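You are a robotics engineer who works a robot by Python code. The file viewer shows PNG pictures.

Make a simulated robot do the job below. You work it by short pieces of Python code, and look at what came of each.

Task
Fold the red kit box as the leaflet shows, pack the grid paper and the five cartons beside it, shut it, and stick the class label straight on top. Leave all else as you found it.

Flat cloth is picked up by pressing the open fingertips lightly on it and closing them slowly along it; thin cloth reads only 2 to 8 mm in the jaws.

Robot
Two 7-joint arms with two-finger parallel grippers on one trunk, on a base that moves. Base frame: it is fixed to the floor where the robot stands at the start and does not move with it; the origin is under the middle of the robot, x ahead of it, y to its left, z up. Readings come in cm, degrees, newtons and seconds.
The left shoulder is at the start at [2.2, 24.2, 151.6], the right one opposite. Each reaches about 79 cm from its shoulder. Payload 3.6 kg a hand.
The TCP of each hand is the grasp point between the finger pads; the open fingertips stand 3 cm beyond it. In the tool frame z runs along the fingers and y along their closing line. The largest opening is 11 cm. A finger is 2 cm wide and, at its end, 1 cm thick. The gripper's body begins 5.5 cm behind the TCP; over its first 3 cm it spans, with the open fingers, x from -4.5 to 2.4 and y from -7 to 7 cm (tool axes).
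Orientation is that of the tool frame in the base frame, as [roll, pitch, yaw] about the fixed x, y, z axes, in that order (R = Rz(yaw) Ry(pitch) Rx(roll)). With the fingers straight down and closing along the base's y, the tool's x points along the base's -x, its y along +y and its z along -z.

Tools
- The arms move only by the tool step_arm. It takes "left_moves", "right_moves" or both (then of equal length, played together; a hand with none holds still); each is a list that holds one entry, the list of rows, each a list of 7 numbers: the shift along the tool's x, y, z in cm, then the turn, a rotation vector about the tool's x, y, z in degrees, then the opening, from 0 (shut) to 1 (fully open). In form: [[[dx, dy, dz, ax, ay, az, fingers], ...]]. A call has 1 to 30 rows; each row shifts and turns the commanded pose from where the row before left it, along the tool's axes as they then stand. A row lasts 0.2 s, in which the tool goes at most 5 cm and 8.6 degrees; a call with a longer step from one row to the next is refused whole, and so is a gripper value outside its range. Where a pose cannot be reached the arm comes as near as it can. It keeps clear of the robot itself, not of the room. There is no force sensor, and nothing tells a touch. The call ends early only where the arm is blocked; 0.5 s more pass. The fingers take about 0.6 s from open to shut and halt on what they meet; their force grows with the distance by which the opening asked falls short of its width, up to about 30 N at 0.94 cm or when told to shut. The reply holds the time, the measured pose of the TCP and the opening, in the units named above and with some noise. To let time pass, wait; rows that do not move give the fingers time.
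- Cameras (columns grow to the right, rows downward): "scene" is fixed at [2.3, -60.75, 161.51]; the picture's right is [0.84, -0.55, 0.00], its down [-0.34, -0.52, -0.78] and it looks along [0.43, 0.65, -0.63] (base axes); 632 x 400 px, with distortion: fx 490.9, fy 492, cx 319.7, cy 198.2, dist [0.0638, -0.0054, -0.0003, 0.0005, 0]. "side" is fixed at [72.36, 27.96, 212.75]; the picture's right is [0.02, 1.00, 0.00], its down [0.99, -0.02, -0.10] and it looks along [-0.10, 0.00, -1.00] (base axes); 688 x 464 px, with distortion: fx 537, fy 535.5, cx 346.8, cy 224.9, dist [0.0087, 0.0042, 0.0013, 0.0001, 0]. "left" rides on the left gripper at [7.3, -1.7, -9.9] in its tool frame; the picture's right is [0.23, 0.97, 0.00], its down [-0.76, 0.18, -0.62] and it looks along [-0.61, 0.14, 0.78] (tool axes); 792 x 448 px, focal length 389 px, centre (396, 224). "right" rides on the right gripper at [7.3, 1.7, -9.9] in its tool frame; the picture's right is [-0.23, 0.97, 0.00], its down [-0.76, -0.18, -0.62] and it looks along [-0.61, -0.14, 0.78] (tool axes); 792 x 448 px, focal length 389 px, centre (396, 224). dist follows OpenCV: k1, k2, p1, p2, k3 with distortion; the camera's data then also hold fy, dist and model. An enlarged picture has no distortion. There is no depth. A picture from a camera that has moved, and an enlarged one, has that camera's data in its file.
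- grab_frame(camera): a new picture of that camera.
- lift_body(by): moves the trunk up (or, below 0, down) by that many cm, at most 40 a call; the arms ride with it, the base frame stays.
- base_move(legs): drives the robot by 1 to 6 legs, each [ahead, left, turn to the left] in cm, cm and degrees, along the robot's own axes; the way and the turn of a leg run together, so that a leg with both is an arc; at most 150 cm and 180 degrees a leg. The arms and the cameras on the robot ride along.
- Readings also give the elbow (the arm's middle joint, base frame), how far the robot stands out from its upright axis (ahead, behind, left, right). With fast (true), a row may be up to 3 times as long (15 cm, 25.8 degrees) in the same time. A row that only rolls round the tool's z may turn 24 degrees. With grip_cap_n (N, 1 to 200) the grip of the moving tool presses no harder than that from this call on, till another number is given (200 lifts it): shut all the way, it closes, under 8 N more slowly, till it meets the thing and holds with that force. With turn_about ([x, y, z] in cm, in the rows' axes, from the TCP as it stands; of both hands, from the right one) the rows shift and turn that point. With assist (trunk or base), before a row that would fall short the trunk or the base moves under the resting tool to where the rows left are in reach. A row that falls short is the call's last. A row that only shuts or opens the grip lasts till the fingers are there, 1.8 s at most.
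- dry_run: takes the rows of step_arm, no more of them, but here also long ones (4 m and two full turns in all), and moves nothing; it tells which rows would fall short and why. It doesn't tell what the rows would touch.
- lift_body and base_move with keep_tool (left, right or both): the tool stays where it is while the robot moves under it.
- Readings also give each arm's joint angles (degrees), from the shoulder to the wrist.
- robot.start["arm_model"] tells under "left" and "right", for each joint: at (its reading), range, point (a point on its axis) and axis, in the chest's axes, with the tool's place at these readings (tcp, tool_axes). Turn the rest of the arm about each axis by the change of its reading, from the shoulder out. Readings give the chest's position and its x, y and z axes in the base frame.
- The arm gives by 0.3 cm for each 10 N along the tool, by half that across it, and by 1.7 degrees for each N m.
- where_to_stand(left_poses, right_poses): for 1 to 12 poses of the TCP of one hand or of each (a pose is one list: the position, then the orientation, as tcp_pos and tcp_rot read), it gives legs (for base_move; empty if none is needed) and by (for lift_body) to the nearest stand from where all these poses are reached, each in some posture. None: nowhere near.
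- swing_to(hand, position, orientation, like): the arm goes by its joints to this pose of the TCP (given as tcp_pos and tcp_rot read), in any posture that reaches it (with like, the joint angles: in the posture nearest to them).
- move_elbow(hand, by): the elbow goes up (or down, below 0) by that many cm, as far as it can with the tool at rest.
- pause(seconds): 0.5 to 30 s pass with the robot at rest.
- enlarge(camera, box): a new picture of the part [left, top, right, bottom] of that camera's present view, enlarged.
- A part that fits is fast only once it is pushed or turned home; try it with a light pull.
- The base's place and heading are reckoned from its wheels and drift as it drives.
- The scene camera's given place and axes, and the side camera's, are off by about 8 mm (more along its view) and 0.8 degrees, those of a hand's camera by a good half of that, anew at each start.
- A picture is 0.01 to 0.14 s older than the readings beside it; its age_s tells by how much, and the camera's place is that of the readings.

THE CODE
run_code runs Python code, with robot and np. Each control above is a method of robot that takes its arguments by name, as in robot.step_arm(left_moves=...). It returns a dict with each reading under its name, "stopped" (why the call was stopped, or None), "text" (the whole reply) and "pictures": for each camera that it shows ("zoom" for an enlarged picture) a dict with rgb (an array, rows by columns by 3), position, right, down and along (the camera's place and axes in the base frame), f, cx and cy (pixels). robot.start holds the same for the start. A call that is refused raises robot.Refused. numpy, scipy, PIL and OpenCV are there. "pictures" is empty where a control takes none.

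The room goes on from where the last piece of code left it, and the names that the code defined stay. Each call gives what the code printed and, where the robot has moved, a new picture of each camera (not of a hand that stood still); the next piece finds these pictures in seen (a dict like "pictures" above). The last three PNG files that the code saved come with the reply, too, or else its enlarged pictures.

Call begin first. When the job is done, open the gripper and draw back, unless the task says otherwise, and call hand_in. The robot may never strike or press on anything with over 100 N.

Request:
begin()

```text
The code runs in /workdir/runs/start0.
clock: 0.0
left_tcp_pos: [35.67, 55.37, 111.61]
left_tcp_rot: [179.9, 0.0, -179.8]
left_finger_gap: 11.0
left_joint angles: [10.8, 61.8, -16.6, 77.8, 92.7, -96.2, 26.0]
left_elbow: [7.93, 51.32, 137.01]
right_tcp_pos: [28.31, -48.59, 101.77]
right_tcp_rot: [180.0, 0.0, -180.0]
right_finger_gap: 11.01
right_joint angles: [-4.9, 61.6, -25.0, 88.5, 79.0, -73.5, 32.1]
right_elbow: [3.29, -51.08, 135.34]
trunk travel left (down, up): [-62.9, 13.4]
robot x, y, heading: [-0.12, 0.11, 0.1]
stands out: [41.2, 27.0, 62.5, 58.0]
chest position: [0.27, 0.01, 151.56]
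chest axes: [[1.0, 0.0, -0.0045], [0.0, 1.0, 0.0], [0.0045, 0.0, 1.0]]
at 0 s; pictures: scene, right, left, side
```

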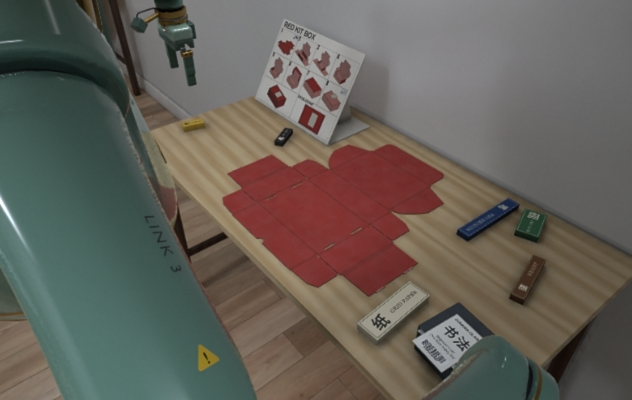

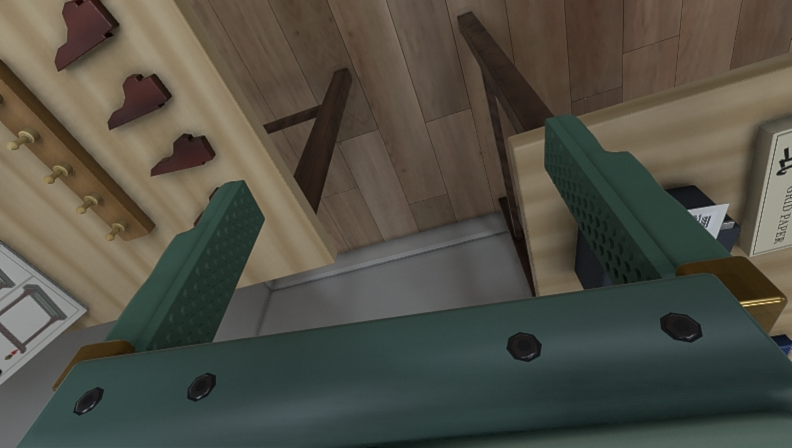

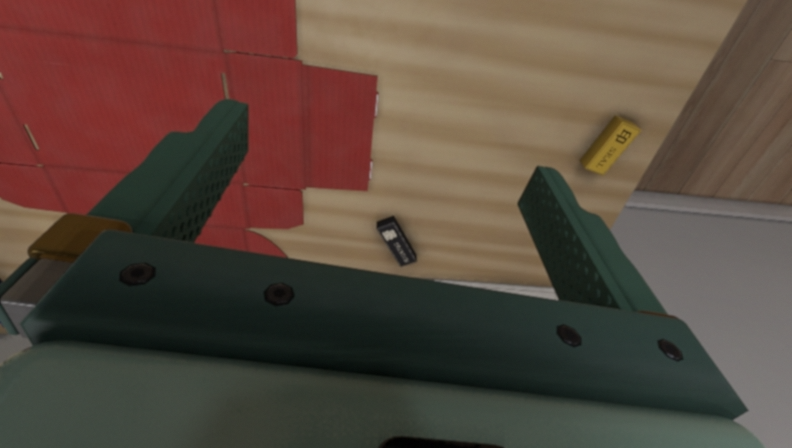

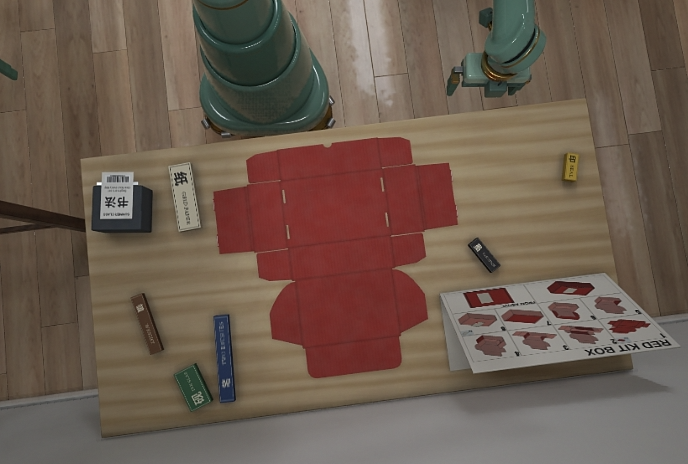

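```python
r=robot.enlarge(camera="scene", box=[245,10,375,150])
print(r['text'])
r=robot.enlarge(camera="side", box=[430,260,688,390])
r=robot.enlarge(camera="side", box=[200,120,470,390])
print(robot.start.keys()); print(robot.start['arm_model'])
```

```text
2.87 times; it has an f, cx and cy of its own
dict_keys(['stopped', 'text', 'clock', 'left_tcp_pos', 'left_tcp_rot', 'left_finger_gap', 'left_joint angles', 'left_elbow', 'right_tcp_pos', 'right_tcp_rot', 'right_finger_gap', 'right_joint angles', 'right_elbow', 'trunk travel left (down, up)', 'robot x, y, heading', 'stands out', 'chest position', 'chest axes', 'pictures', 'arm_model'])
{'left': {'at': [10.8, 61.8, -16.61, 77.76, 92.72, -96.24, 26.02], 'range': [[-66.0, 170.0], [-23.0, 147.0], [-147.0, 147.0], [2.0, 144.0], [-164.0, 164.0], [-164.0, 164.0], [-172.0, 172.0]], 'point': [[1.97, 17.37, 0.03], [1.97, 24.17, 0.03], [2.8, 32.42, -4.32], [7.61, 51.27, -14.65], [16.33, 54.37, -17.45], [35.62, 55.45, -20.67], [35.64, 55.45, -26.17]], 'axis': [[0.0, -1.0, 0.0], [0.9822, 0.0, 0.1876], [-0.0886, -0.8813, 0.4641], [-0.1223, -0.4528, -0.8832], [-0.9848, -0.0548, 0.1645], [-0.3813, -0.7786, 0.4985], [-0.0043, -0.0001, 1.0]], 'slides': [False, False, False, False, False, False, False], 'tcp': [35.7, 55.45, -39.67], 'tool_axes': [[-1.0, -0.001, -0.0043], [-0.001, 1.0, 0.0001], [0.0043, 0.0001, -1.0]]}, 'right': {'at': [-4.9, 61.6, -25.0, 88.52, 79.04, -73.48, 32.13], 'range': [[-66.0, 170.0], [-23.0, 147.0], [-147.0, 147.0], [2.0, 144.0], [-164.0, 164.0], [-164.0, 164.0], [-172.0, 172.0]], 'point': [[1.97, -17.37, 0.03], [1.97, -24.17, 0.03], [1.59, -32.41, -4.41], [3.24, -51.03, -16.06], [11.07, -51.97, -21.65], [28.11, -48.48, -30.65], [28.14, -48.48, -36.15]], 'axis': [[0.0, -1.0, 0.0], [-0.9964, 0.0, 0.0853], [-0.0405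, -0.8797, -0.4739], [0.4891, -0.431, 0.7583], [0.87, 0.1783, -0.4598], [0.4621, -0.7338, -0.498], [0.0043, -0.0003, -1.0]], 'slides': [False, False, False, False, False, False, False], 'tcp': [28.19, -48.49, -49.65], 'tool_axes': [[-1.0, 0.0007, -0.0043], [0.0007, 1.0, -0.0003], [0.0043, -0.0003, -1.0]]}}
at 0 s; pictures: 002_zoom.png, 003_zoom.png, 004_zoom.png
```

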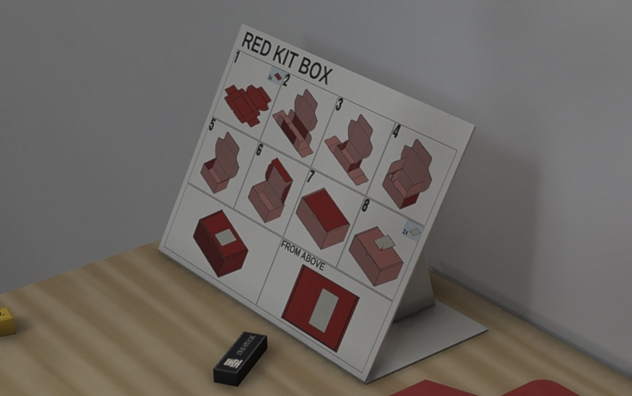

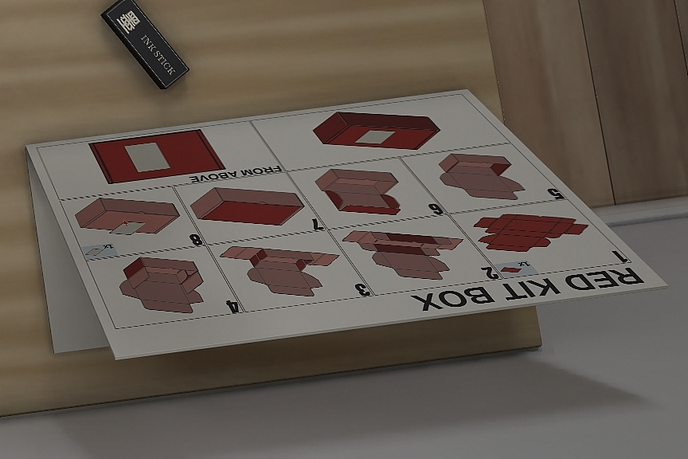

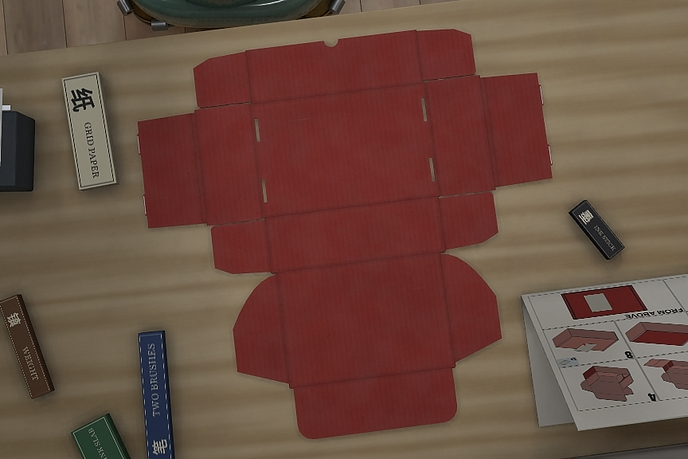

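```python
from PIL import Image
import cv2
def save(name, arr): Image.fromarray(np.asarray(arr).astype(np.uint8)).save(name)
r=robot.enlarge(camera="scene", box=[268,30,358,87])
r=robot.enlarge(camera="scene", box=[262,52,352,112])
r=robot.enlarge(camera="scene", box=[255,78,345,140])
print({k:v for k,v in r['pictures']['zoom'].items() if k!='rgb'})
for k,p in robot.start['pictures'].items(): print(k,{a:b for a,b in p.items() if a!='rgb'})
```

```text
{'position': array([  2.3 , -60.75, 161.51]), 'right': array([ 0.8362, -0.5484,  0.    ]), 'down': array([-0.343 , -0.523 , -0.7802]), 'along': array([ 0.4279,  0.6524, -0.6255]), 'f': 3159.4, 'cx': 442.4, 'cy': 768.7, 'age_s': 0.071}
scene {'position': array([  2.3 , -60.75, 161.51]), 'right': array([ 0.8362, -0.5484,  0.    ]), 'down': array([-0.343 , -0.523 , -0.7802]), 'along': array([ 0.4279,  0.6524, -0.6255]), 'f': 490.9, 'cx': 319.7, 'cy': 198.2, 'fy': 492.0, 'dist': array([ 0.0638, -0.0054, -0.0003,  0.0005,  0.    ]), 'model': 'radial', 'age_s': 0.071}
right {'position': array([ 20.79, -46.88, 111.78]), 'right': array([ 0.2286,  0.9735, -0.0017]), 'down': array([ 0.7618, -0.1778,  0.6229]), 'along': array([ 0.6061, -0.1437, -0.7823]), 'f': 389.0, 'cx': 396.0, 'cy': 224.0, 'age_s': 0.099}
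left {'position': array([ 28.53,  53.71, 121.57]), 'right': array([-2.273e-01,  9.738e-01, -9.000e-04]), 'down': array([0.7627, 0.1786, 0.6215]), 'along': array([ 0.6054,  0.1406, -0.7834]), 'f': 389.0, 'cx': 396.0, 'cy': 224.0, 'age_s': 0.069}
side {'position': array([ 72.36,  27.96, 212.75]), 'right': array([0.0191, 0.9998, 0.    ]), 'down': array([ 0.995 , -0.019 , -0.0979]), 'along': array([-0.0979,  0.0019, -0.9952]), 'f': 537.0, 'cx': 346.8, 'cy': 224.9, 'fy': 535.5, 'dist': array([0.0087, 0.0042, 0.0013, 0.0001, 0.    ]), 'model': 'radial', 'age_s': 0.071}
at 0 s; pictures: 005_zoom.png, 006_zoom.png, 007_zoom.png
```

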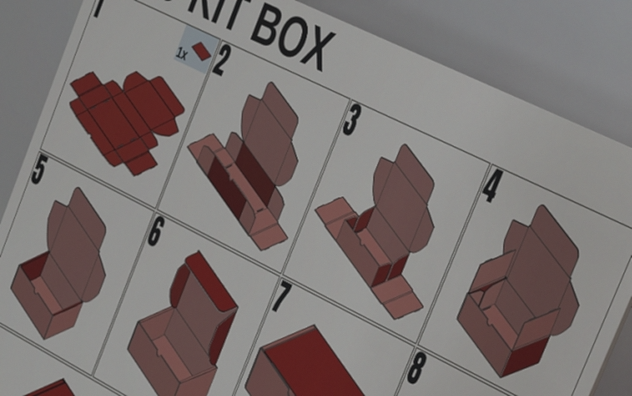

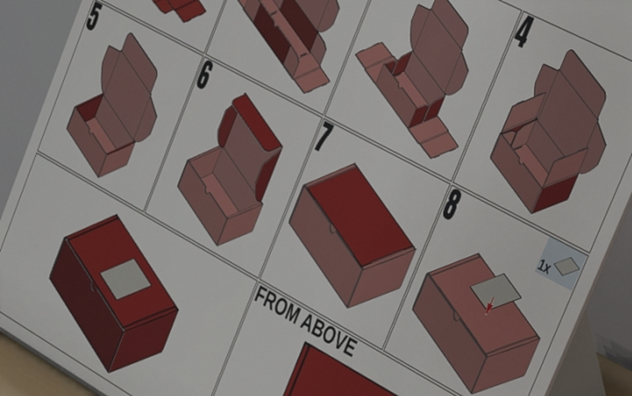

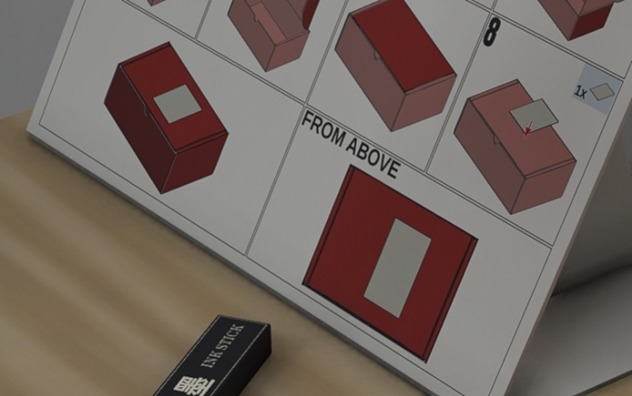

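```python
open('lib.py','w').write('''
import numpy as np, cv2
from PIL import Image
from scipy.spatial.transform import Rotation as Rot
def save(name, arr): Image.fromarray(np.clip(np.asarray(arr),0,255).astype(np.uint8)).save(name)
def camR(p):
    R=np.array([p['right'],p['down'],p['along']],float)
    u,s,v=np.linalg.svd(R); return u@v
def camK(p): return np.array([[p['f'],0,p['cx']],[0,p.get('fy',p['f']),p['cy']],[0,0,1.]])
def ray(p,uv):
    uv=np.array(uv,float).reshape(-1,1,2)
    d=np.array(p['dist'],float) if 'dist' in p else None
    n=cv2.undistortPoints(uv,camK(p),d).reshape(-1,2)
    v=np.c_[n,np.ones(len(n))]@camR(p)
    return v/np.linalg.norm(v,axis=1,keepdims=True)
def proj(p,X):
    X=np.array(X,float).reshape(-1,3)
    c=(X-p['position'])@camR(p).T
    x=c[:,0]/c[:,2]; y=c[:,1]/c[:,2]
    if 'dist' in p:
        k1,k2,p1,p2,k3=p['dist']; r2=x*x+y*y; s=1+k1*r2+k2*r2**2+k3*r2**3
        x,y=x*s+2*p1*x*y+p2*(r2+2*x*x), y*s+p1*(r2+2*y*y)+2*p2*x*y
    return np.c_[p['f']*x+p['cx'],p.get('fy',p['f'])*y+p['cy']]
def onz(p,uv,z):
    v=ray(p,uv); o=np.array(p['position'],float)
    return o+v*((z-o[2])/v[:,2:3])
def tri(*obs):
    A=np.zeros((3,3)); b=np.zeros(3); L=[]
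    for p,uv in obs:
        v=ray(p,uv)[0]; M=np.eye(3)-np.outer(v,v); A+=M; b+=M@p['position']; L.append((M,np.array(p['position'])))
    X=np.linalg.solve(A,b)
    return X,[float(np.linalg.norm(M@(X-o))) for M,o in L]
def rect(p,o,ex,ey,w,h,s):
    # picture of plane: origin o, right ex, down ey, size w,h cm, s px per cm
    u,v=np.meshgrid(np.arange(int(w*s))/s,np.arange(int(h*s))/s)
    X=np.array(o,float)+u[...,None]*np.array(ex,float)+v[...,None]*np.array(ey,float)
    uv=proj(p,X.reshape(-1,3)).reshape(u.shape+(2,)).astype(np.float32)
    return cv2.remap(np.ascontiguousarray(p['rgb']),uv[...,0],uv[...,1],cv2.INTER_CUBIC)
''')
exec(open('lib.py').read())
np.set_printoptions(precision=2,suppress=True,linewidth=150)
S=robot.start['pictures']
sc,sd,lf=S['scene'],S['side'],S['left']
for nm,a,b in [('tbl far L',(254,96),(632,371)),('tbl far R',(632,256),(102,436)),('R inner near',(370,296),(214,192)),('R inner far',(418,263),(219,253)),('L inner far',(272,154),(457,223)),('L inner near',(228,174),(451,163)),('notch',(262,241),(327,146))]:
    print(nm,tri((sc,a),(sd,b)))
print(tri((lf,(377,75)),(sd,(451,163)),(sc,(228,174))))
print(tri((lf,(368,190)),(sd,(457,223)),(sc,(272,154))))
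r=robot.enlarge(camera="side", box=[75,150,215,245])
r=robot.enlarge(camera="scene", box=[350,270,520,390])
r=robot.enlarge(camera="side", box=[110,280,290,415])
```

```text
tbl far L (array([ 90.96, 108.79,  64.2 ]), [9.003431918042239, 9.003431918042239])
tbl far R (array([109.  , -31.52,  77.88]), [0.5036054256788769, 0.5036054256788706])
R inner near (array([50.38, -6.3 , 76.14]), [0.8395251569635145, 0.8395251569634953])
R inner far (array([66.02, -4.84, 76.36]), [0.7104181258112118, 0.7104181258112194])
L inner far (array([59.75, 55.85, 76.02]), [0.9560658338259981, 0.9560658338260024])
L inner near (array([44.05, 55.04, 75.1 ]), [1.106617509710602, 1.106617509710613])
notch (array([38.81, 23.  , 75.67]), [0.8497869297343374, 0.8497869297343594])
(array([43.81, 54.98, 74.96]), [0.47846583298813994, 1.0030096443921663, 1.256026049777333])
(array([59.68, 56.4 , 75.31]), [0.5400891622670523, 0.8060351463392265, 1.2441048748172732])
at 0 s; pictures: 008_zoom.png, 009_zoom.png, 010_zoom.png
```

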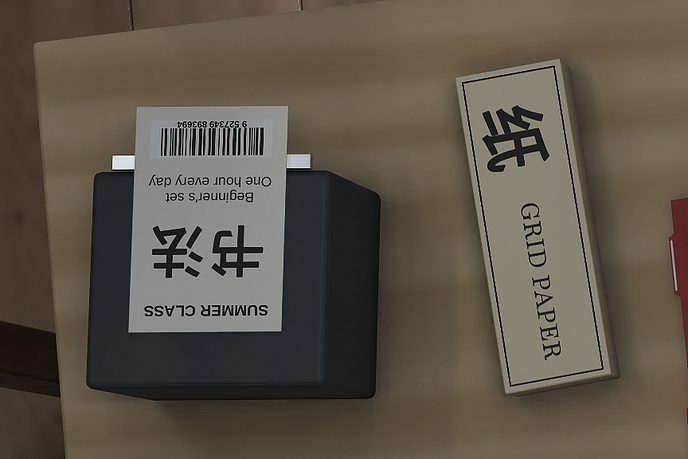

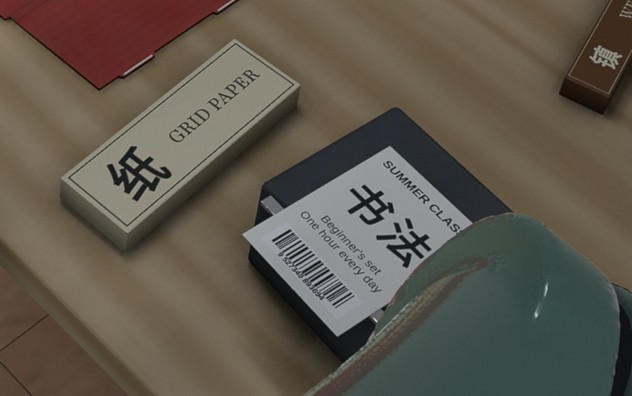

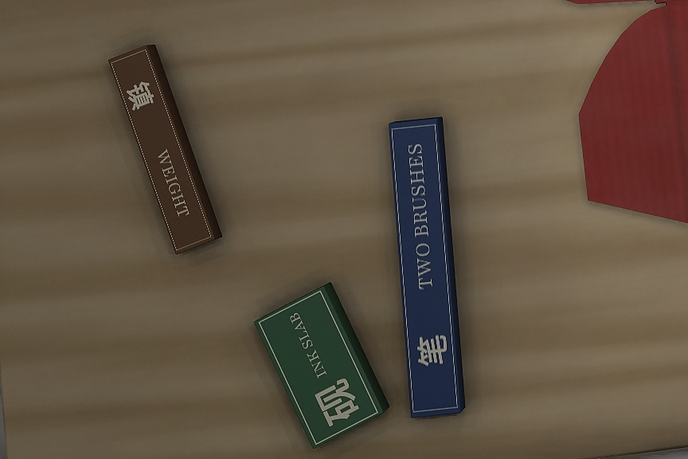

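```python
r=robot.enlarge(camera="side", box=[200,125,470,265]); z1=r['pictures']['zoom']
r=robot.enlarge(camera="side", box=[220,245,450,390]); z2=r['pictures']['zoom']
def grid(img,o,ex,ey,s,step=5):
    img=img.copy(); h,w=img.shape[:2]
    for i in range(0,int(w/s)+1,step):
        cv2.line(img,(int(i*s),0),(int(i*s),8),(255,255,0),1); v=np.array(o)+i*np.array(ex)
        cv2.putText(img,'%g'%round(v[np.argmax(np.abs(ex))],1),(int(i*s)+2,18),0,0.4,(255,255,0),1)
    for i in range(0,int(h/s)+1,step):
        cv2.line(img,(0,int(i*s)),(8,int(i*s)),(0,255,255),1); v=np.array(o)+i*np.array(ey)
        cv2.putText(img,'%g'%round(v[np.argmax(np.abs(ey))],1),(10,int(i*s)+4),0,0.4,(0,255,255),1)
    return img
o=[110,100,75.5]
save('top.png',grid(rect(sd,o,[0,-1,0],[-1,0,0],150,90,8),o,[0,-1,0],[-1,0,0],8,10))
o=[75,60,75.5]
save('top2.png',grid(rect(z1,o,[0,-1,0],[-1,0,0],70,45,16),o,[0,-1,0],[-1,0,0],16))
o=[105,60,75.5]
save('top3.png',grid(rect(z2,o,[0,-1,0],[-1,0,0],70,45,16),o,[0,-1,0],[-1,0,0],16))
```

```text
at 0 s; pictures: top.png, top2.png, top3.png
```

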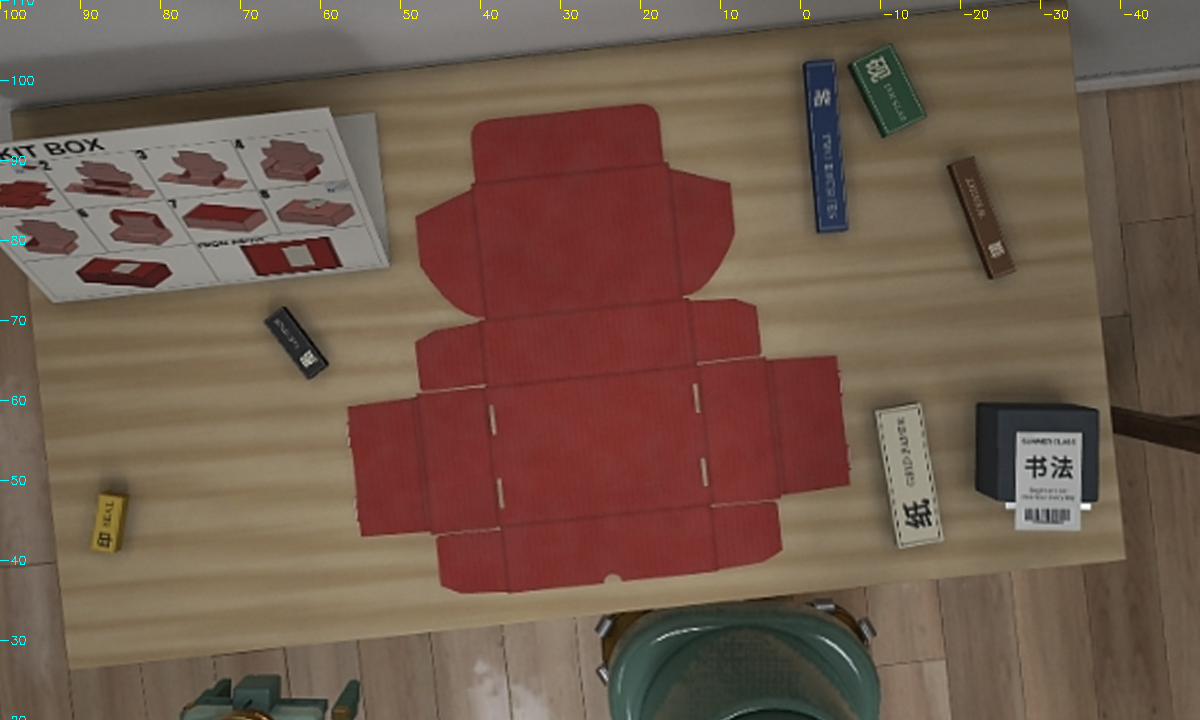

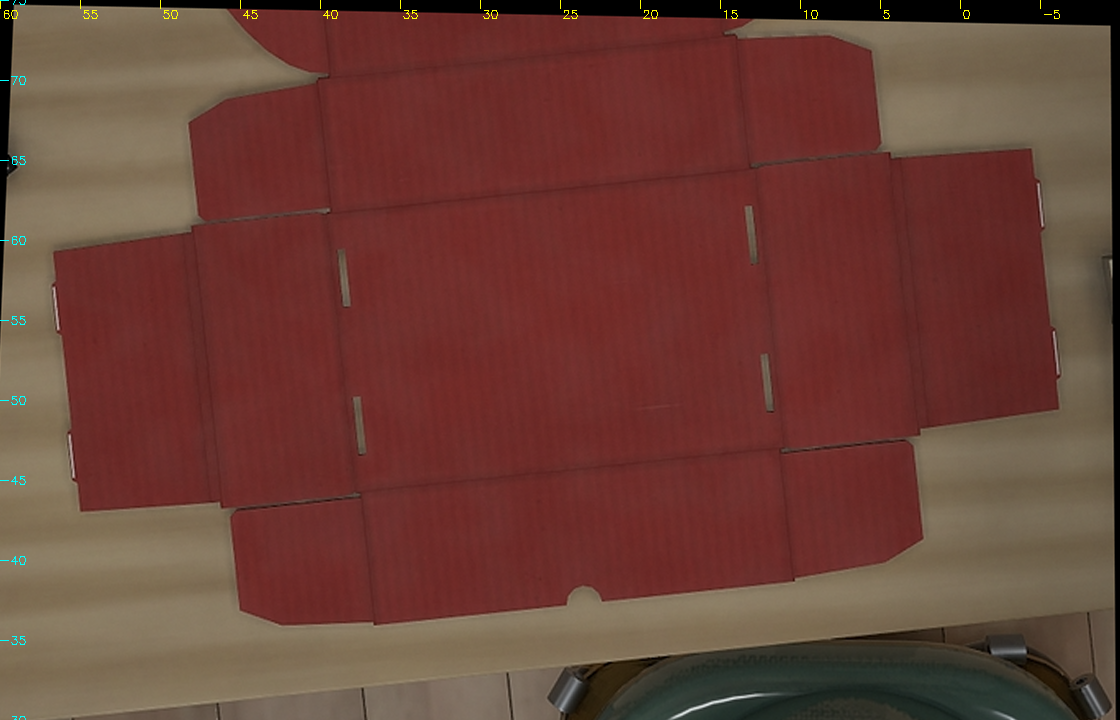

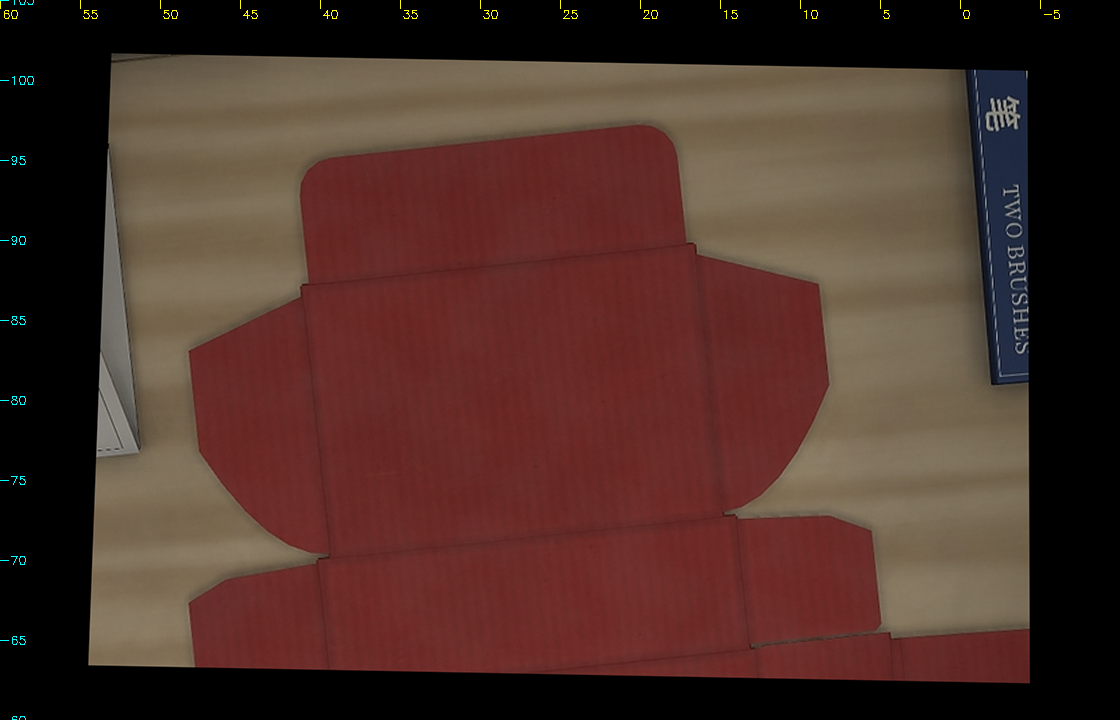

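```python
r=robot.base_move(legs=[[0,0,5.8],[0,19.5,0]])
print(r['text'])
r=robot.lift_body(by=-8)
print(r['text'])
```

```text
clock: 2.6
left_tcp_pos: [27.49, 78.1, 111.78]
left_tcp_rot: [179.9, 0.0, -173.8]
left_finger_gap: 11.0
left_joint angles: [10.8, 61.8, -16.6, 77.7, 92.7, -96.2, 26.0]
left_elbow: [0.36, 70.92, 136.49]
right_tcp_pos: [31.35, -25.99, 101.71]
right_tcp_rot: [-180.0, 0.0, -173.8]
right_finger_gap: 11.01
right_joint angles: [-4.8, 61.5, -25.0, 88.4, 79.0, -73.5, 32.1]
right_elbow: [6.66, -31.23, 135.27]
trunk travel left (down, up): [-62.9, 13.4]
robot x, y, heading: [-1.68, 19.37, 6.1]
stands out: [41.2, 27.9, 62.3, 58.1]
chest position: [-1.76, 19.07, 151.52]
chest axes: [[0.9941, 0.1083, -0.0046], [-0.1083, 0.9941, 0.0014], [0.0047, -0.0009, 1.0]]
clock: 4.1
left_tcp_pos: [27.48, 78.25, 103.82]
left_tcp_rot: [180.0, 0.0, -173.8]
left_finger_gap: 11.0
left_joint angles: [15.5, 68.0, -28.7, 78.7, 96.7, -88.0, 25.5]
left_elbow: [0.89, 72.23, 131.72]
right_tcp_pos: [31.32, -25.9, 93.73]
right_tcp_rot: [-180.0, 0.0, -173.8]
right_finger_gap: 11.01
right_joint angles: [0.8, 66.4, -35.8, 89.0, 80.5, -67.0, 33.4]
right_elbow: [8.32, -31.97, 129.43]
trunk travel left (down, up): [-54.9, 21.4]
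robot x, y, heading: [-1.68, 19.35, 6.1]
stands out: [41.1, 27.9, 62.5, 58.9]
chest position: [-1.52, 19.27, 143.52]
chest axes: [[0.994, 0.1084, -0.0149], [-0.1084, 0.9941, 0.0001], [0.0148, 0.0015, 0.9999]]
at 4 s; pictures: scene, right, left, side
```

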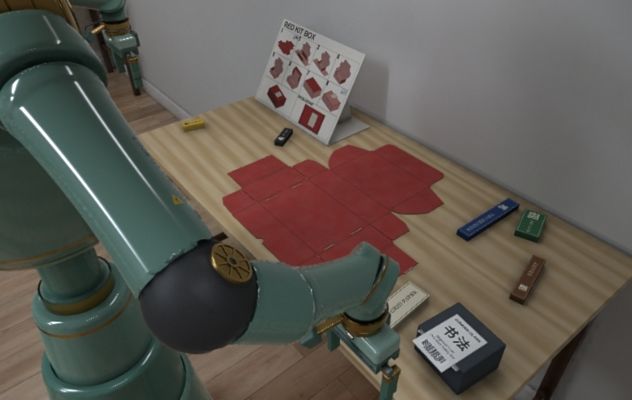

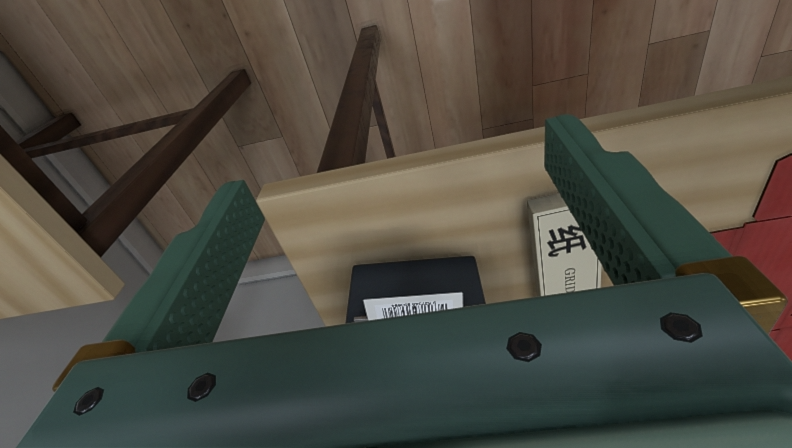

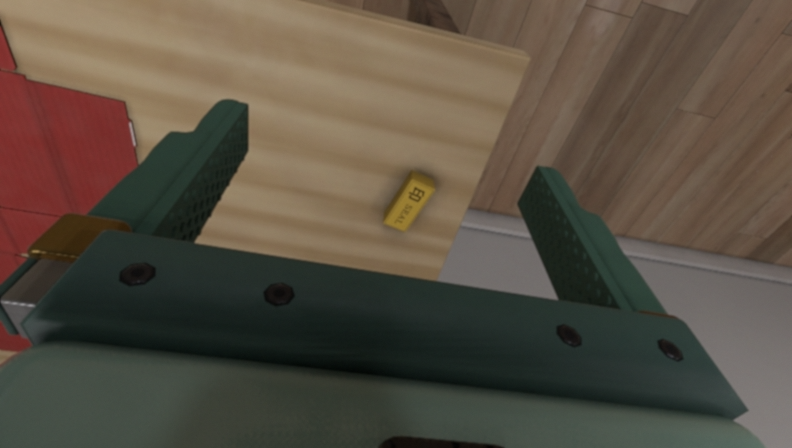

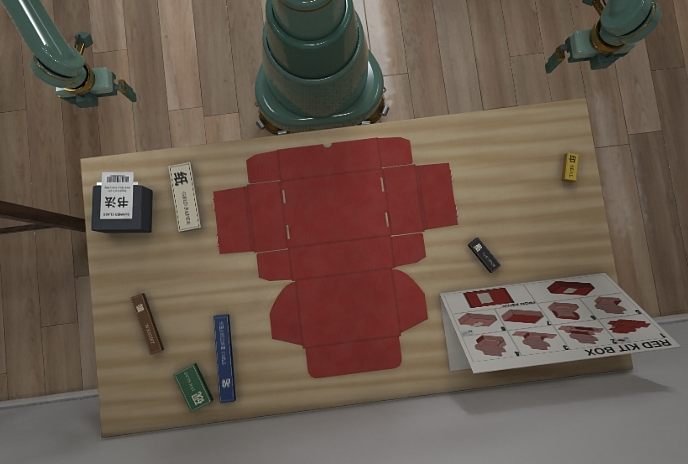

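```python
open('lib2.py','w').write('''
from scipy.spatial.transform import Slerp
TH=5.9
RW=Rot.from_euler('z',TH,degrees=True).as_matrix()   # W(table) -> base
def U(v): v=np.array(v,float); return v/np.linalg.norm(v)
def Rz(a): return Rot.from_euler('z',a,degrees=True).as_matrix()
def Ry(a): return Rot.from_euler('y',a,degrees=True).as_matrix()
def Rx(a): return Rot.from_euler('x',a,degrees=True).as_matrix()
def Rax(ax,a): return Rot.from_rotvec(U(ax)*np.radians(a)).as_matrix()
DOWN=np.diag([-1.,1,-1])
def Rzx(z,x):
    z=U(z); x=np.array(x,float); x=U(x-z*(x@z)); return np.c_[x,np.cross(z,x),z]
def Rzy(z,y):
    z=U(z); y=np.array(y,float); y=U(y-z*(y@z)); return np.c_[np.cross(y,z),y,z]
def meas(h,r=None):
    r=r or ST['r']
    return RW.T@np.array(r[h+'_tcp_pos'],float), RW.T@Rot.from_euler('xyz',r[h+'_tcp_rot'],degrees=True).as_matrix()
def tobase(p,R): return [float(x) for x in RW@np.array(p,float)],[float(x) for x in Rot.from_matrix(RW@R).as_euler('xyz',degrees=True)]
def ang(A,B): return float(np.degrees(Rot.from_matrix(A.T@B).magnitude()))
def sync(hs=('left','right')):
    for h in hs:
        p,R=meas(h); CMD[h]=[p,R,CMD[h][2] if h in CMD else 1.0]
def upd(r):
    if 'left_tcp_pos' in r: ST['r']=r
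    return r
def mkrows(cur,pts):
    rows=[]; p,R,g=cur
    for q,Q,gg in pts:
        rows.append([float(x) for x in list(R.T@(q-p))+list(np.degrees(Rot.from_matrix(R.T@Q).as_rotvec()))+[min(1,max(0,gg))]]); p,R=q,Q
    return rows
def nsteps(a,b,v,w): return max(1,int(np.ceil(max(np.linalg.norm(b[0]-a[0])/v,ang(a[1],b[1])/w)-1e-6)))
def interp(a,b,n):
    rv=Rot.from_matrix(a[1].T@b[1]).as_rotvec()
    return [[a[0]+(b[0]-a[0])*k/n,a[1]@Rot.from_rotvec(rv*k/n).as_matrix(),a[2]+(b[2]-a[2])*k/n] for k in range(1,n+1)]
def fill(cur,w):
    if w is None: return cur
    w=list(w)+[None]*(3-len(w))
    return [cur[0] if w[0] is None else np.array(w[0],float),cur[1] if w[1] is None else w[1],cur[2] if w[2] is None else w[2]]
def plan(L,R,v,w):
    W={h:x for h,x in (('left',L),('right',R)) if x is not None}
    n=max(len(x) for x in W.values()); cur={h:CMD[h] for h in W}; P={h:[] for h in W}
    for i in range(n):
        nx={h:fill(cur[h],W[h][i] if i<len(W[h]) else None) for h in W}
        k=max(nsteps(cur[h],nx[h],v,w) for h in W)
        for h in W: P[h]+=interp(cur[h],nx[h],k)
        cur=nx
    return P
def err(h):
    p,R=meas(h); return p-CMD[h][0], ang(R,CMD[h][1])
def show(hs=('left','right')):
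    for h in hs:
        p,R=meas(h); e,a=err(h); r=ST['r']
        print(h[0].upper(),'p',p,'tip',p+3*R[:,2],'z',R[:,2],'err',e,round(a,1),'gap',r[h+'_finger_gap'],'q',np.round(r[h+'_joint angles']).astype(int))
class Stop(Exception): pass
def go(L=None,R=None,v=4.0,w=8.0,quiet=False,**kw):
    P=plan(L,R,v,w); n=len(next(iter(P.values())))
    for i in range(0,n,30):
        a={h+'_moves':[mkrows(CMD[h],P[h][i:i+30])] for h in P}
        r=upd(robot.step_arm(**a,**kw))
        for h in P: CMD[h]=list(P[h][i:i+30][-1])
        if r['stopped']:
            print('STOPPED',r['stopped']); show(P.keys()); sync(P.keys()); raise Stop(r['stopped'])
    if not quiet: show(P.keys())
    return r
def dry(L=None,R=None,v=40,w=60):
    P=plan(L,R,v,w)
    a={h+'_moves':[mkrows(CMD[h],P[h])] for h in P}
    r=robot.dry_run(**a); print(r['text']); return r
def swing(h,p,R,like=None):
    pp,oo=tobase(p,R); kw={} if like is None else {'like':[float(x) for x in like]}
    r=upd(robot.swing_to(hand=h,position=pp,orientation=oo,**kw)); sync([h])
    if r['stopped']: print('STOPPED',r['stopped']); show([h]); raise Stop(r['stopped'])
    print(h,'swing err',meas(h)[0]-p,ang(meas(h)[1],R)); show([h]); return r
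def lift(by,**kw):
    r=upd(robot.lift_body(by=by,**kw)); sync(); print('lift',r['stopped'],r['chest position'],r['trunk travel left (down, up)']); show(); return r
def drive(legs,**kw):
    r=upd(robot.base_move(legs=legs,**kw)); sync(); x,y,hd=r['robot x, y, heading']; print('drive',r['stopped'],RW.T@np.array([x,y,0]),hd-TH); show(); return r
def camW(p):
    q=dict(p)
    for k in ('position','right','down','along'): q[k]=RW.T@np.array(p[k],float)
    return q
def raw(c,box=None):
    r=robot.grab_frame(camera=c) if box is None else robot.enlarge(camera=c,box=[int(round(b)) for b in box])
    p=camW(r['pictures'][c if box is None else 'zoom']); p['cam']=c
    return p
''')
exec(open('lib2.py').read())
ST={'r':r}; CMD={}; sync(); show()
print(RW.T@np.array(r['chest position']))
dry(L=[([35,40,108],DOWN)],R=[([35,0,108],DOWN)])
go(L=[([35,70,108],DOWN),([35,38,108],DOWN)],R=[([28,-29,108],DOWN),([35,2,108],DOWN)])
```

```text
L p [ 35.38  75.01 103.82] tip [ 35.38  75.01 100.82] z [-0.  0. -1.] err [0. 0. 0.] 0.0 gap 11.0 q [ 16  68 -29  79  97 -88  26]
R p [ 28.49 -28.98  93.73] tip [ 28.49 -28.98  90.73] z [ 0. -0. -1.] err [0. 0. 0.] 0.0 gap 11.01 q [  1  66 -36  89  80 -67  33]
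[  0.47  19.32 143.52]
every row is in reach
L p [ 35.13  37.95 108.11] tip [ 35.13  37.96 105.11] z [-0.  0. -1.] err [ 0.13 -0.05  0.11] 0.3 gap 11.0 q [  37   40  -57  115   96 -124  104]
R p [ 35.16   2.05 107.86] tip [ 35.16   2.04 104.86] z [ 0. -0. -1.] err [ 0.16  0.05 -0.14] 0.3 gap 11.01 q [  35   37  -55  116   96 -128  106]
at 7 s; pictures: scene, right, left, side
```

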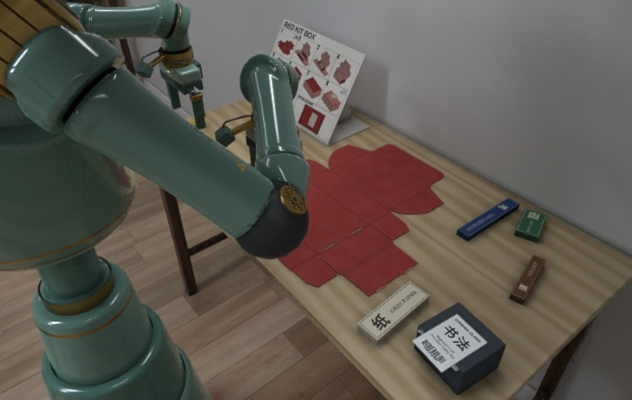

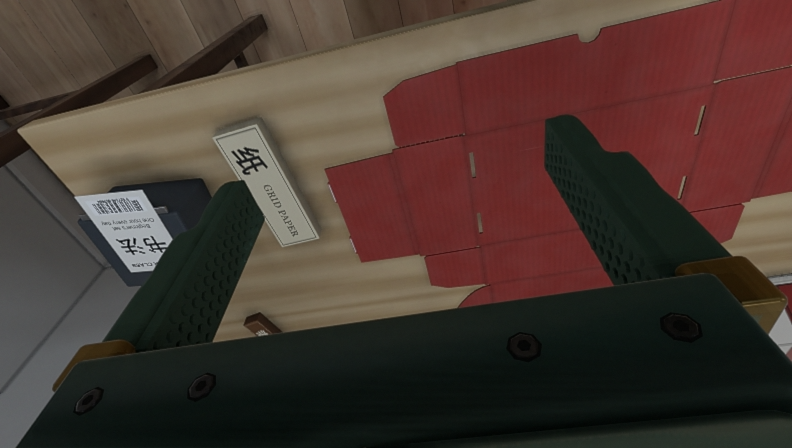

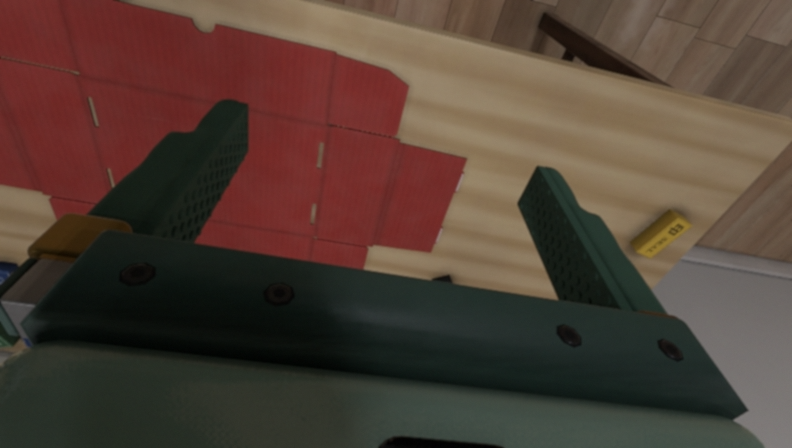

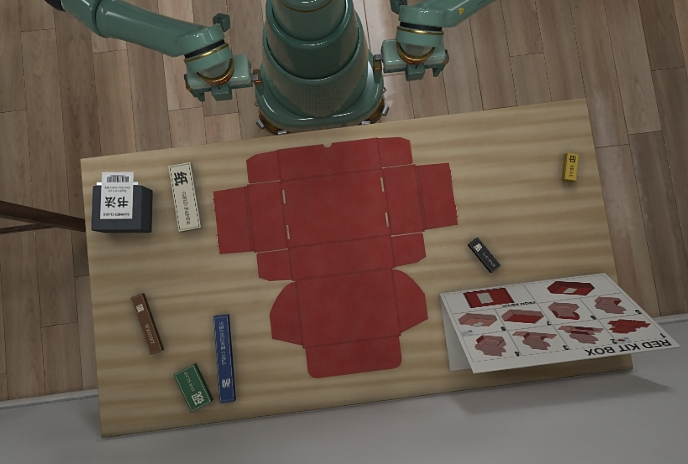

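```python
CAL=[]
def snap(h):
    p=raw(h); p['tcp']=meas(h); CAL.append(p); return p
snap('left'); snap('right')
for (pl,Rl),(pr,Rr) in [(([45,40,100],Ry(-15)@DOWN),([45,0,100],Ry(-15)@DOWN)),
                        (([52,48,98],Rz(-60)@DOWN),([52,-9,98],Rz(60)@DOWN)),
                        (([55,46,100],Rz(-90)@Ry(-15)@DOWN),([55,-7,100],Rz(90)@Ry(-15)@DOWN)),
                        (([50,36,92],Rz(-20)@Ry(-10)@DOWN),([50,3,92],Rz(20)@Ry(-10)@DOWN)),
                        (([44,36,102],Rz(25)@Ry(-20)@DOWN),([44,3,102],Rz(-25)@Ry(-20)@DOWN))]:
    go(L=[(pl,Rl)],R=[(pr,Rr)]); upd(robot.pause(seconds=0.6))
    snap('left'); snap('right')
save('cal.png',np.vstack([np.hstack([cv2.resize(CAL[i]['rgb'],(528,299)),cv2.resize(CAL[i+1]['rgb'],(528,299))]) for i in range(2,12,2)]))
```

```text
L p [44.9  40.17 99.97] tip [45.66 40.18 97.07] z [ 0.26  0.   -0.97] err [-0.1   0.17 -0.03] 0.3 gap 11.0 q [ 32  32 -52  93  61 -94  73]
R p [44.98 -0.1  99.94] tip [45.76 -0.11 97.04] z [ 0.26 -0.   -0.97] err [-0.02 -0.1  -0.06] 0.2 gap 11.01 q [ 30  31 -50  94  60 -96  74]
L p [52.09 48.03 97.84] tip [52.08 48.02 94.84] z [-0. -0. -1.] err [ 0.09  0.03 -0.16] 0.3 gap 11.0 q [ 49  25 -55  52  80 -92 -14]
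R p [52.05 -8.91 98.06] tip [52.06 -8.9  95.06] z [ 0.  0. -1.] err [0.05 0.09 0.06] 0.4 gap 11.01 q [ 47  26 -53  55  79 -93 -12]
L p [55.06 45.97 99.94] tip [55.05 45.19 97.04] z [-0.   -0.26 -0.97] err [ 0.06 -0.03 -0.06] 0.3 gap 11.0 q [ 54  20 -48  36  91 -90 -60]
R p [55.21 -6.92 99.95] tip [55.2  -6.14 97.05] z [-0.    0.26 -0.97] err [ 0.21  0.08 -0.05] 0.5 gap 11.01 q [ 53  21 -46  38  90 -90 -59]
L p [50.23 35.92 91.89] tip [50.73 35.74 88.94] z [ 0.17 -0.06 -0.98] err [ 0.23 -0.08 -0.11] 0.3 gap 11.0 q [ 40  16 -56  56  60 -75  34]
R p [49.97  3.08 91.98] tip [50.46  3.25 89.03] z [ 0.16  0.06 -0.98] err [-0.03  0.08 -0.02] 0.3 gap 11.01 q [ 38  15 -52  57  58 -78  34]
L p [ 44.22  36.04 101.75] tip [45.14 36.47 98.93] z [ 0.31  0.14 -0.94] err [ 0.22  0.04 -0.25] 0.2 gap 11.0 q [  26   21  -46   97   51 -112  106]
R p [ 44.03   2.73 101.76] tip [44.96  2.3  98.94] z [ 0.31 -0.14 -0.94] err [ 0.03 -0.27 -0.24] 0.2 gap 11.01 q [  24   20  -44   98   50 -114  105]
at 19 s; pictures: scene, right, left, side, cal.png
```

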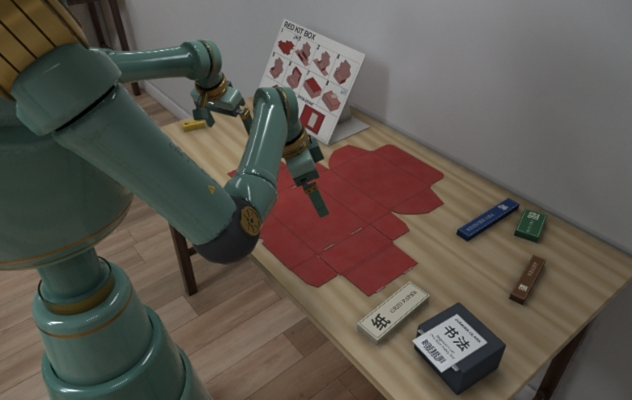

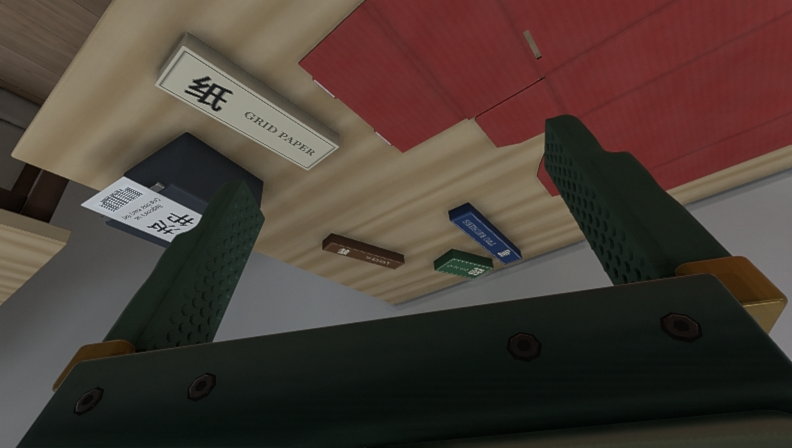

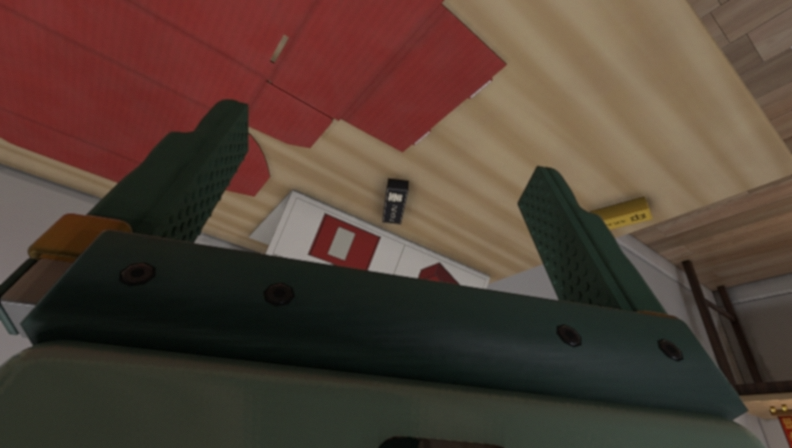

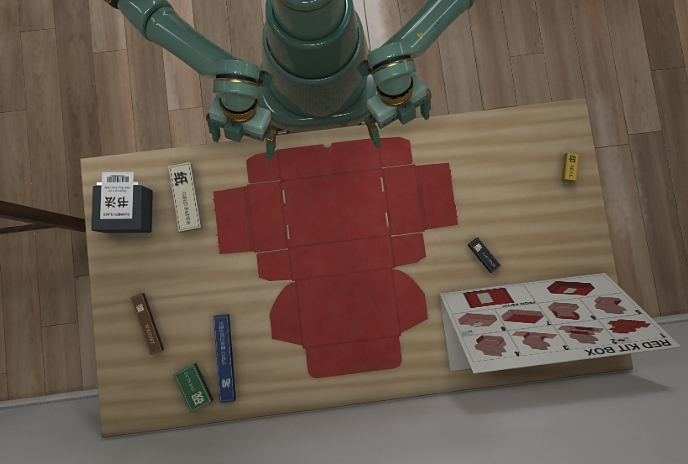

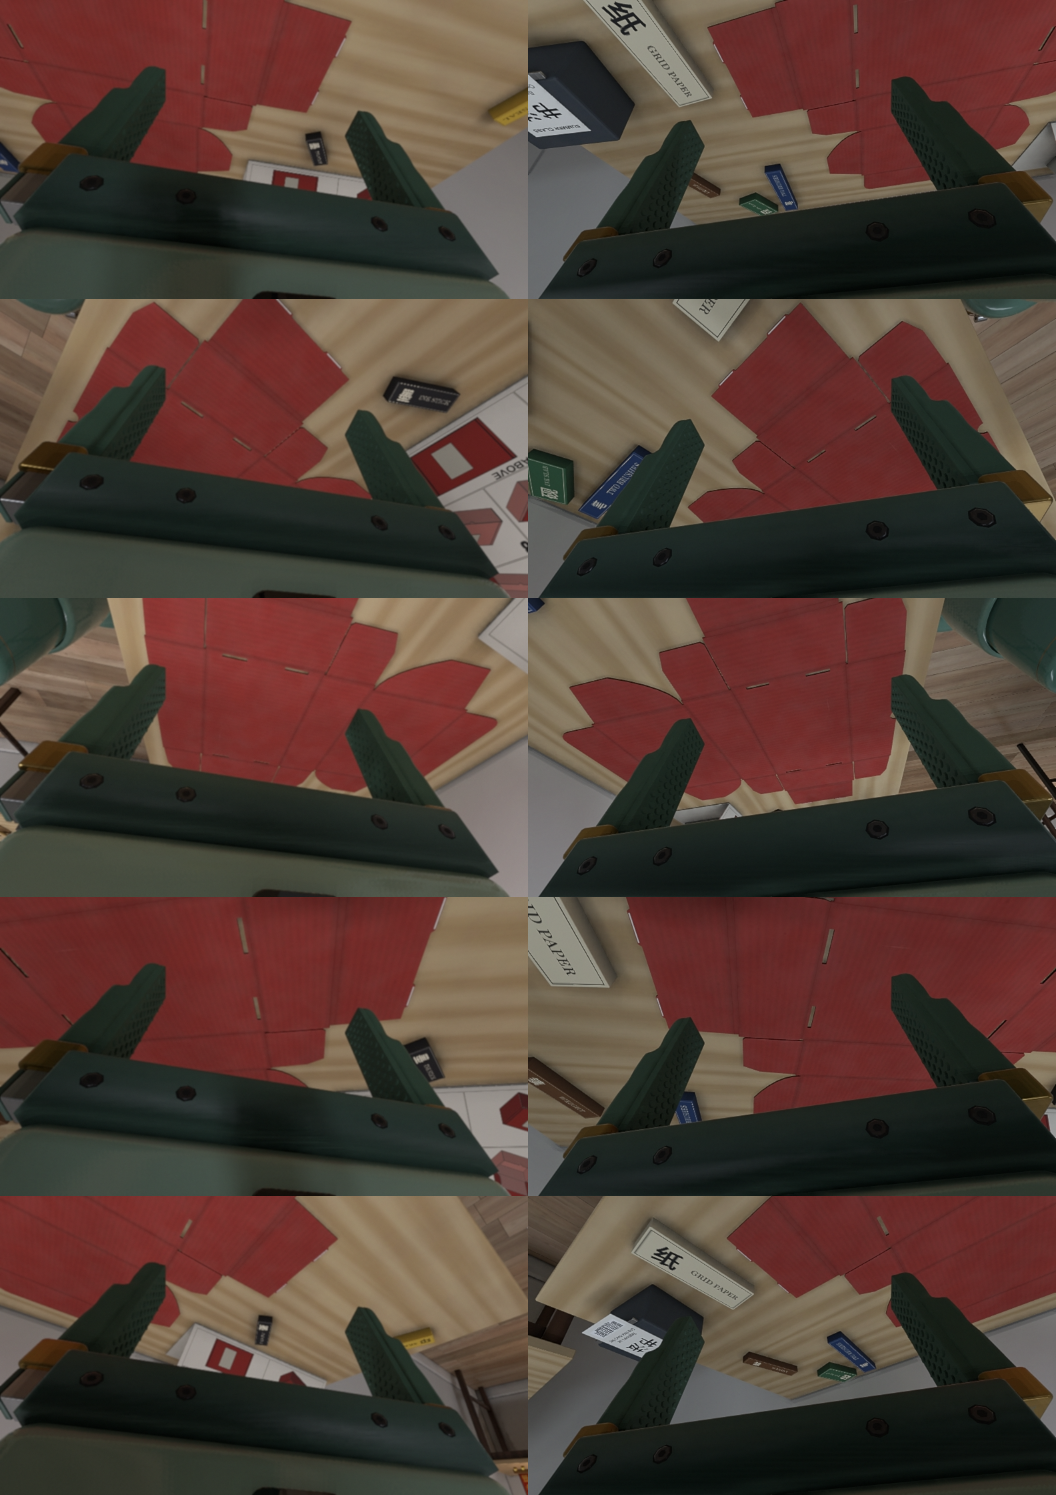

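```python
from scipy.optimize import least_squares
from scipy import ndimage as ndi
def redness(im):
    f=cv2.GaussianBlur(im.astype(np.float32),(0,0),0.6); return (f[...,0]-f[...,1])/(f[...,0]+f[...,1]+8)
def edgepts(p,step=3,up=3):
    im=p['rgb']; rd=redness(im); f=im.astype(np.float32)
    table=(rd>0.03)&(rd<0.17)&(f[...,0]>95)&(f[...,1]-f[...,2]>14)
    tb=cv2.dilate(cv2.erode(table.astype(np.uint8),np.ones((3,3))),np.ones((9,9)))>0
    green=cv2.dilate((rd<0.0).astype(np.uint8),np.ones((9,9)))>0
    m=(cv2.resize(rd,None,fx=up,fy=up,interpolation=cv2.INTER_LINEAR)>0.27).astype(np.uint8)
    cs,_=cv2.findContours(m,cv2.RETR_LIST,cv2.CHAIN_APPROX_NONE)
    P=np.vstack([c[::step*up,0] for c in cs if len(c)>60]).astype(float); P=(P+0.5)/up-0.5
    i=np.clip(np.round(P).astype(int),0,[im.shape[1]-1,im.shape[0]-1])
    ok=tb[i[:,1],i[:,0]]&~green[i[:,1],i[:,0]]&(P.min(1)>3)&(P[:,0]<im.shape[1]-4)&(P[:,1]<im.shape[0]-4)
    return P[ok]
def corr(p,d):
    q=dict(p); R=camR(p); R2=Rot.from_rotvec(np.radians(d[3:])).as_matrix()@R
    q['position']=np.array(p['position'])+R.T@d[:3]; q['right'],q['down'],q['along']=R2; return q
Z1,Z2=camW(z1),camW(z2); Z1['cam']=Z2['cam']='side'
o0=np.array([105,60,75.3]); s0=20
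A=rect(Z1,o0,[0,-1,0],[-1,0,0],80,75,s0); B=rect(Z2,o0,[0,-1,0],[-1,0,0],80,75,s0)
A[:int((105-70)*s0)]=B[:int((105-70)*s0)]
m=redness(A)>0.27
sdf=(ndi.distance_transform_edt(~m)-ndi.distance_transform_edt(m))/s0
SD0=camW(sd); SC0=camW(sc); SC0['cam']='scene'; SD0['cam']='side'
def lookup(X,dside):
    uv=proj(corr(SD0,dside),X); Y=onz(SD0,uv,75.3)
    return ndi.map_coordinates(sdf,[(105-Y[:,0])*s0,(60-Y[:,1])*s0],order=1,mode='nearest')
views=CAL+[SC0]
EP=[]
for p in views:
    P=edgepts(p); X=onz(p,P,75.3); ok=(np.abs(lookup(X,np.zeros(6)))<3.5)&(X[:,0]>36)&(X[:,0]<101)&(np.abs(X[:,1]-19.5)<35)&(np.linalg.norm(X-p['position'],axis=1)<(65 if p['cam']!='scene' else 200))
    EP.append(P[ok])
print([len(e) for e in EP])
IDX={'left':0,'right':6,'side':12,'scene':18}
def res(x):
    out=[]
    for p,P in zip(views,EP):
        k=IDX[p['cam']]; out.append(lookup(onz(corr(p,x[k:k+6]),P,x[24]),x[12:18])*0.4/0.1)
    pri=np.r_[[.4]*3,[.4]*3,[.4]*3,[.4]*3,[1.5]*3,[1]*3,[1.5]*3,[1]*3]
    return np.r_[np.concatenate(out),x[:24]/pri]
x=np.r_[np.zeros(24),75.3]
for fs in (3,1,0.4):
    x=least_squares(res,x,loss='soft_l1',f_scale=fs,diff_step=None,x_scale=1.0,jac='2-point').x
print(x[:24].reshape(4,6),x[24])
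for p,P in zip(views,EP):
    k=IDX[p['cam']]; e=lookup(onz(corr(p,x[k:k+6]),P,x[24]),x[12:18]); print(p['cam'],np.median(np.abs(e)).round(3),np.median(e).round(3))
```

```text
[217, 248, 249, 204, 239, 240, 252, 237, 187, 149, 159, 120, 205]
[[-0.15  0.31 -0.6   0.37 -0.73 -0.25]
 [ 0.08 -0.34  0.09  0.07 -0.33  0.54]
 [ 0.76 -0.58  0.66  0.39 -0.06  0.7 ]
 [-0.06  0.16 -0.78 -0.47  0.65  0.33]] 76.16699482361432
left 0.11 -0.11
right 0.123 0.094
left 0.068 -0.035
right 0.109 -0.021
left 0.046 0.0
right 0.099 -0.096
left 0.056 -0.023
right 0.05 0.022
left 0.051 -0.027
right 0.136 -0.048
left 0.067 -0.012
right 0.147 0.147
scene 0.083 -0.05
at 19 s; pictures: none, as the robot has not moved
```

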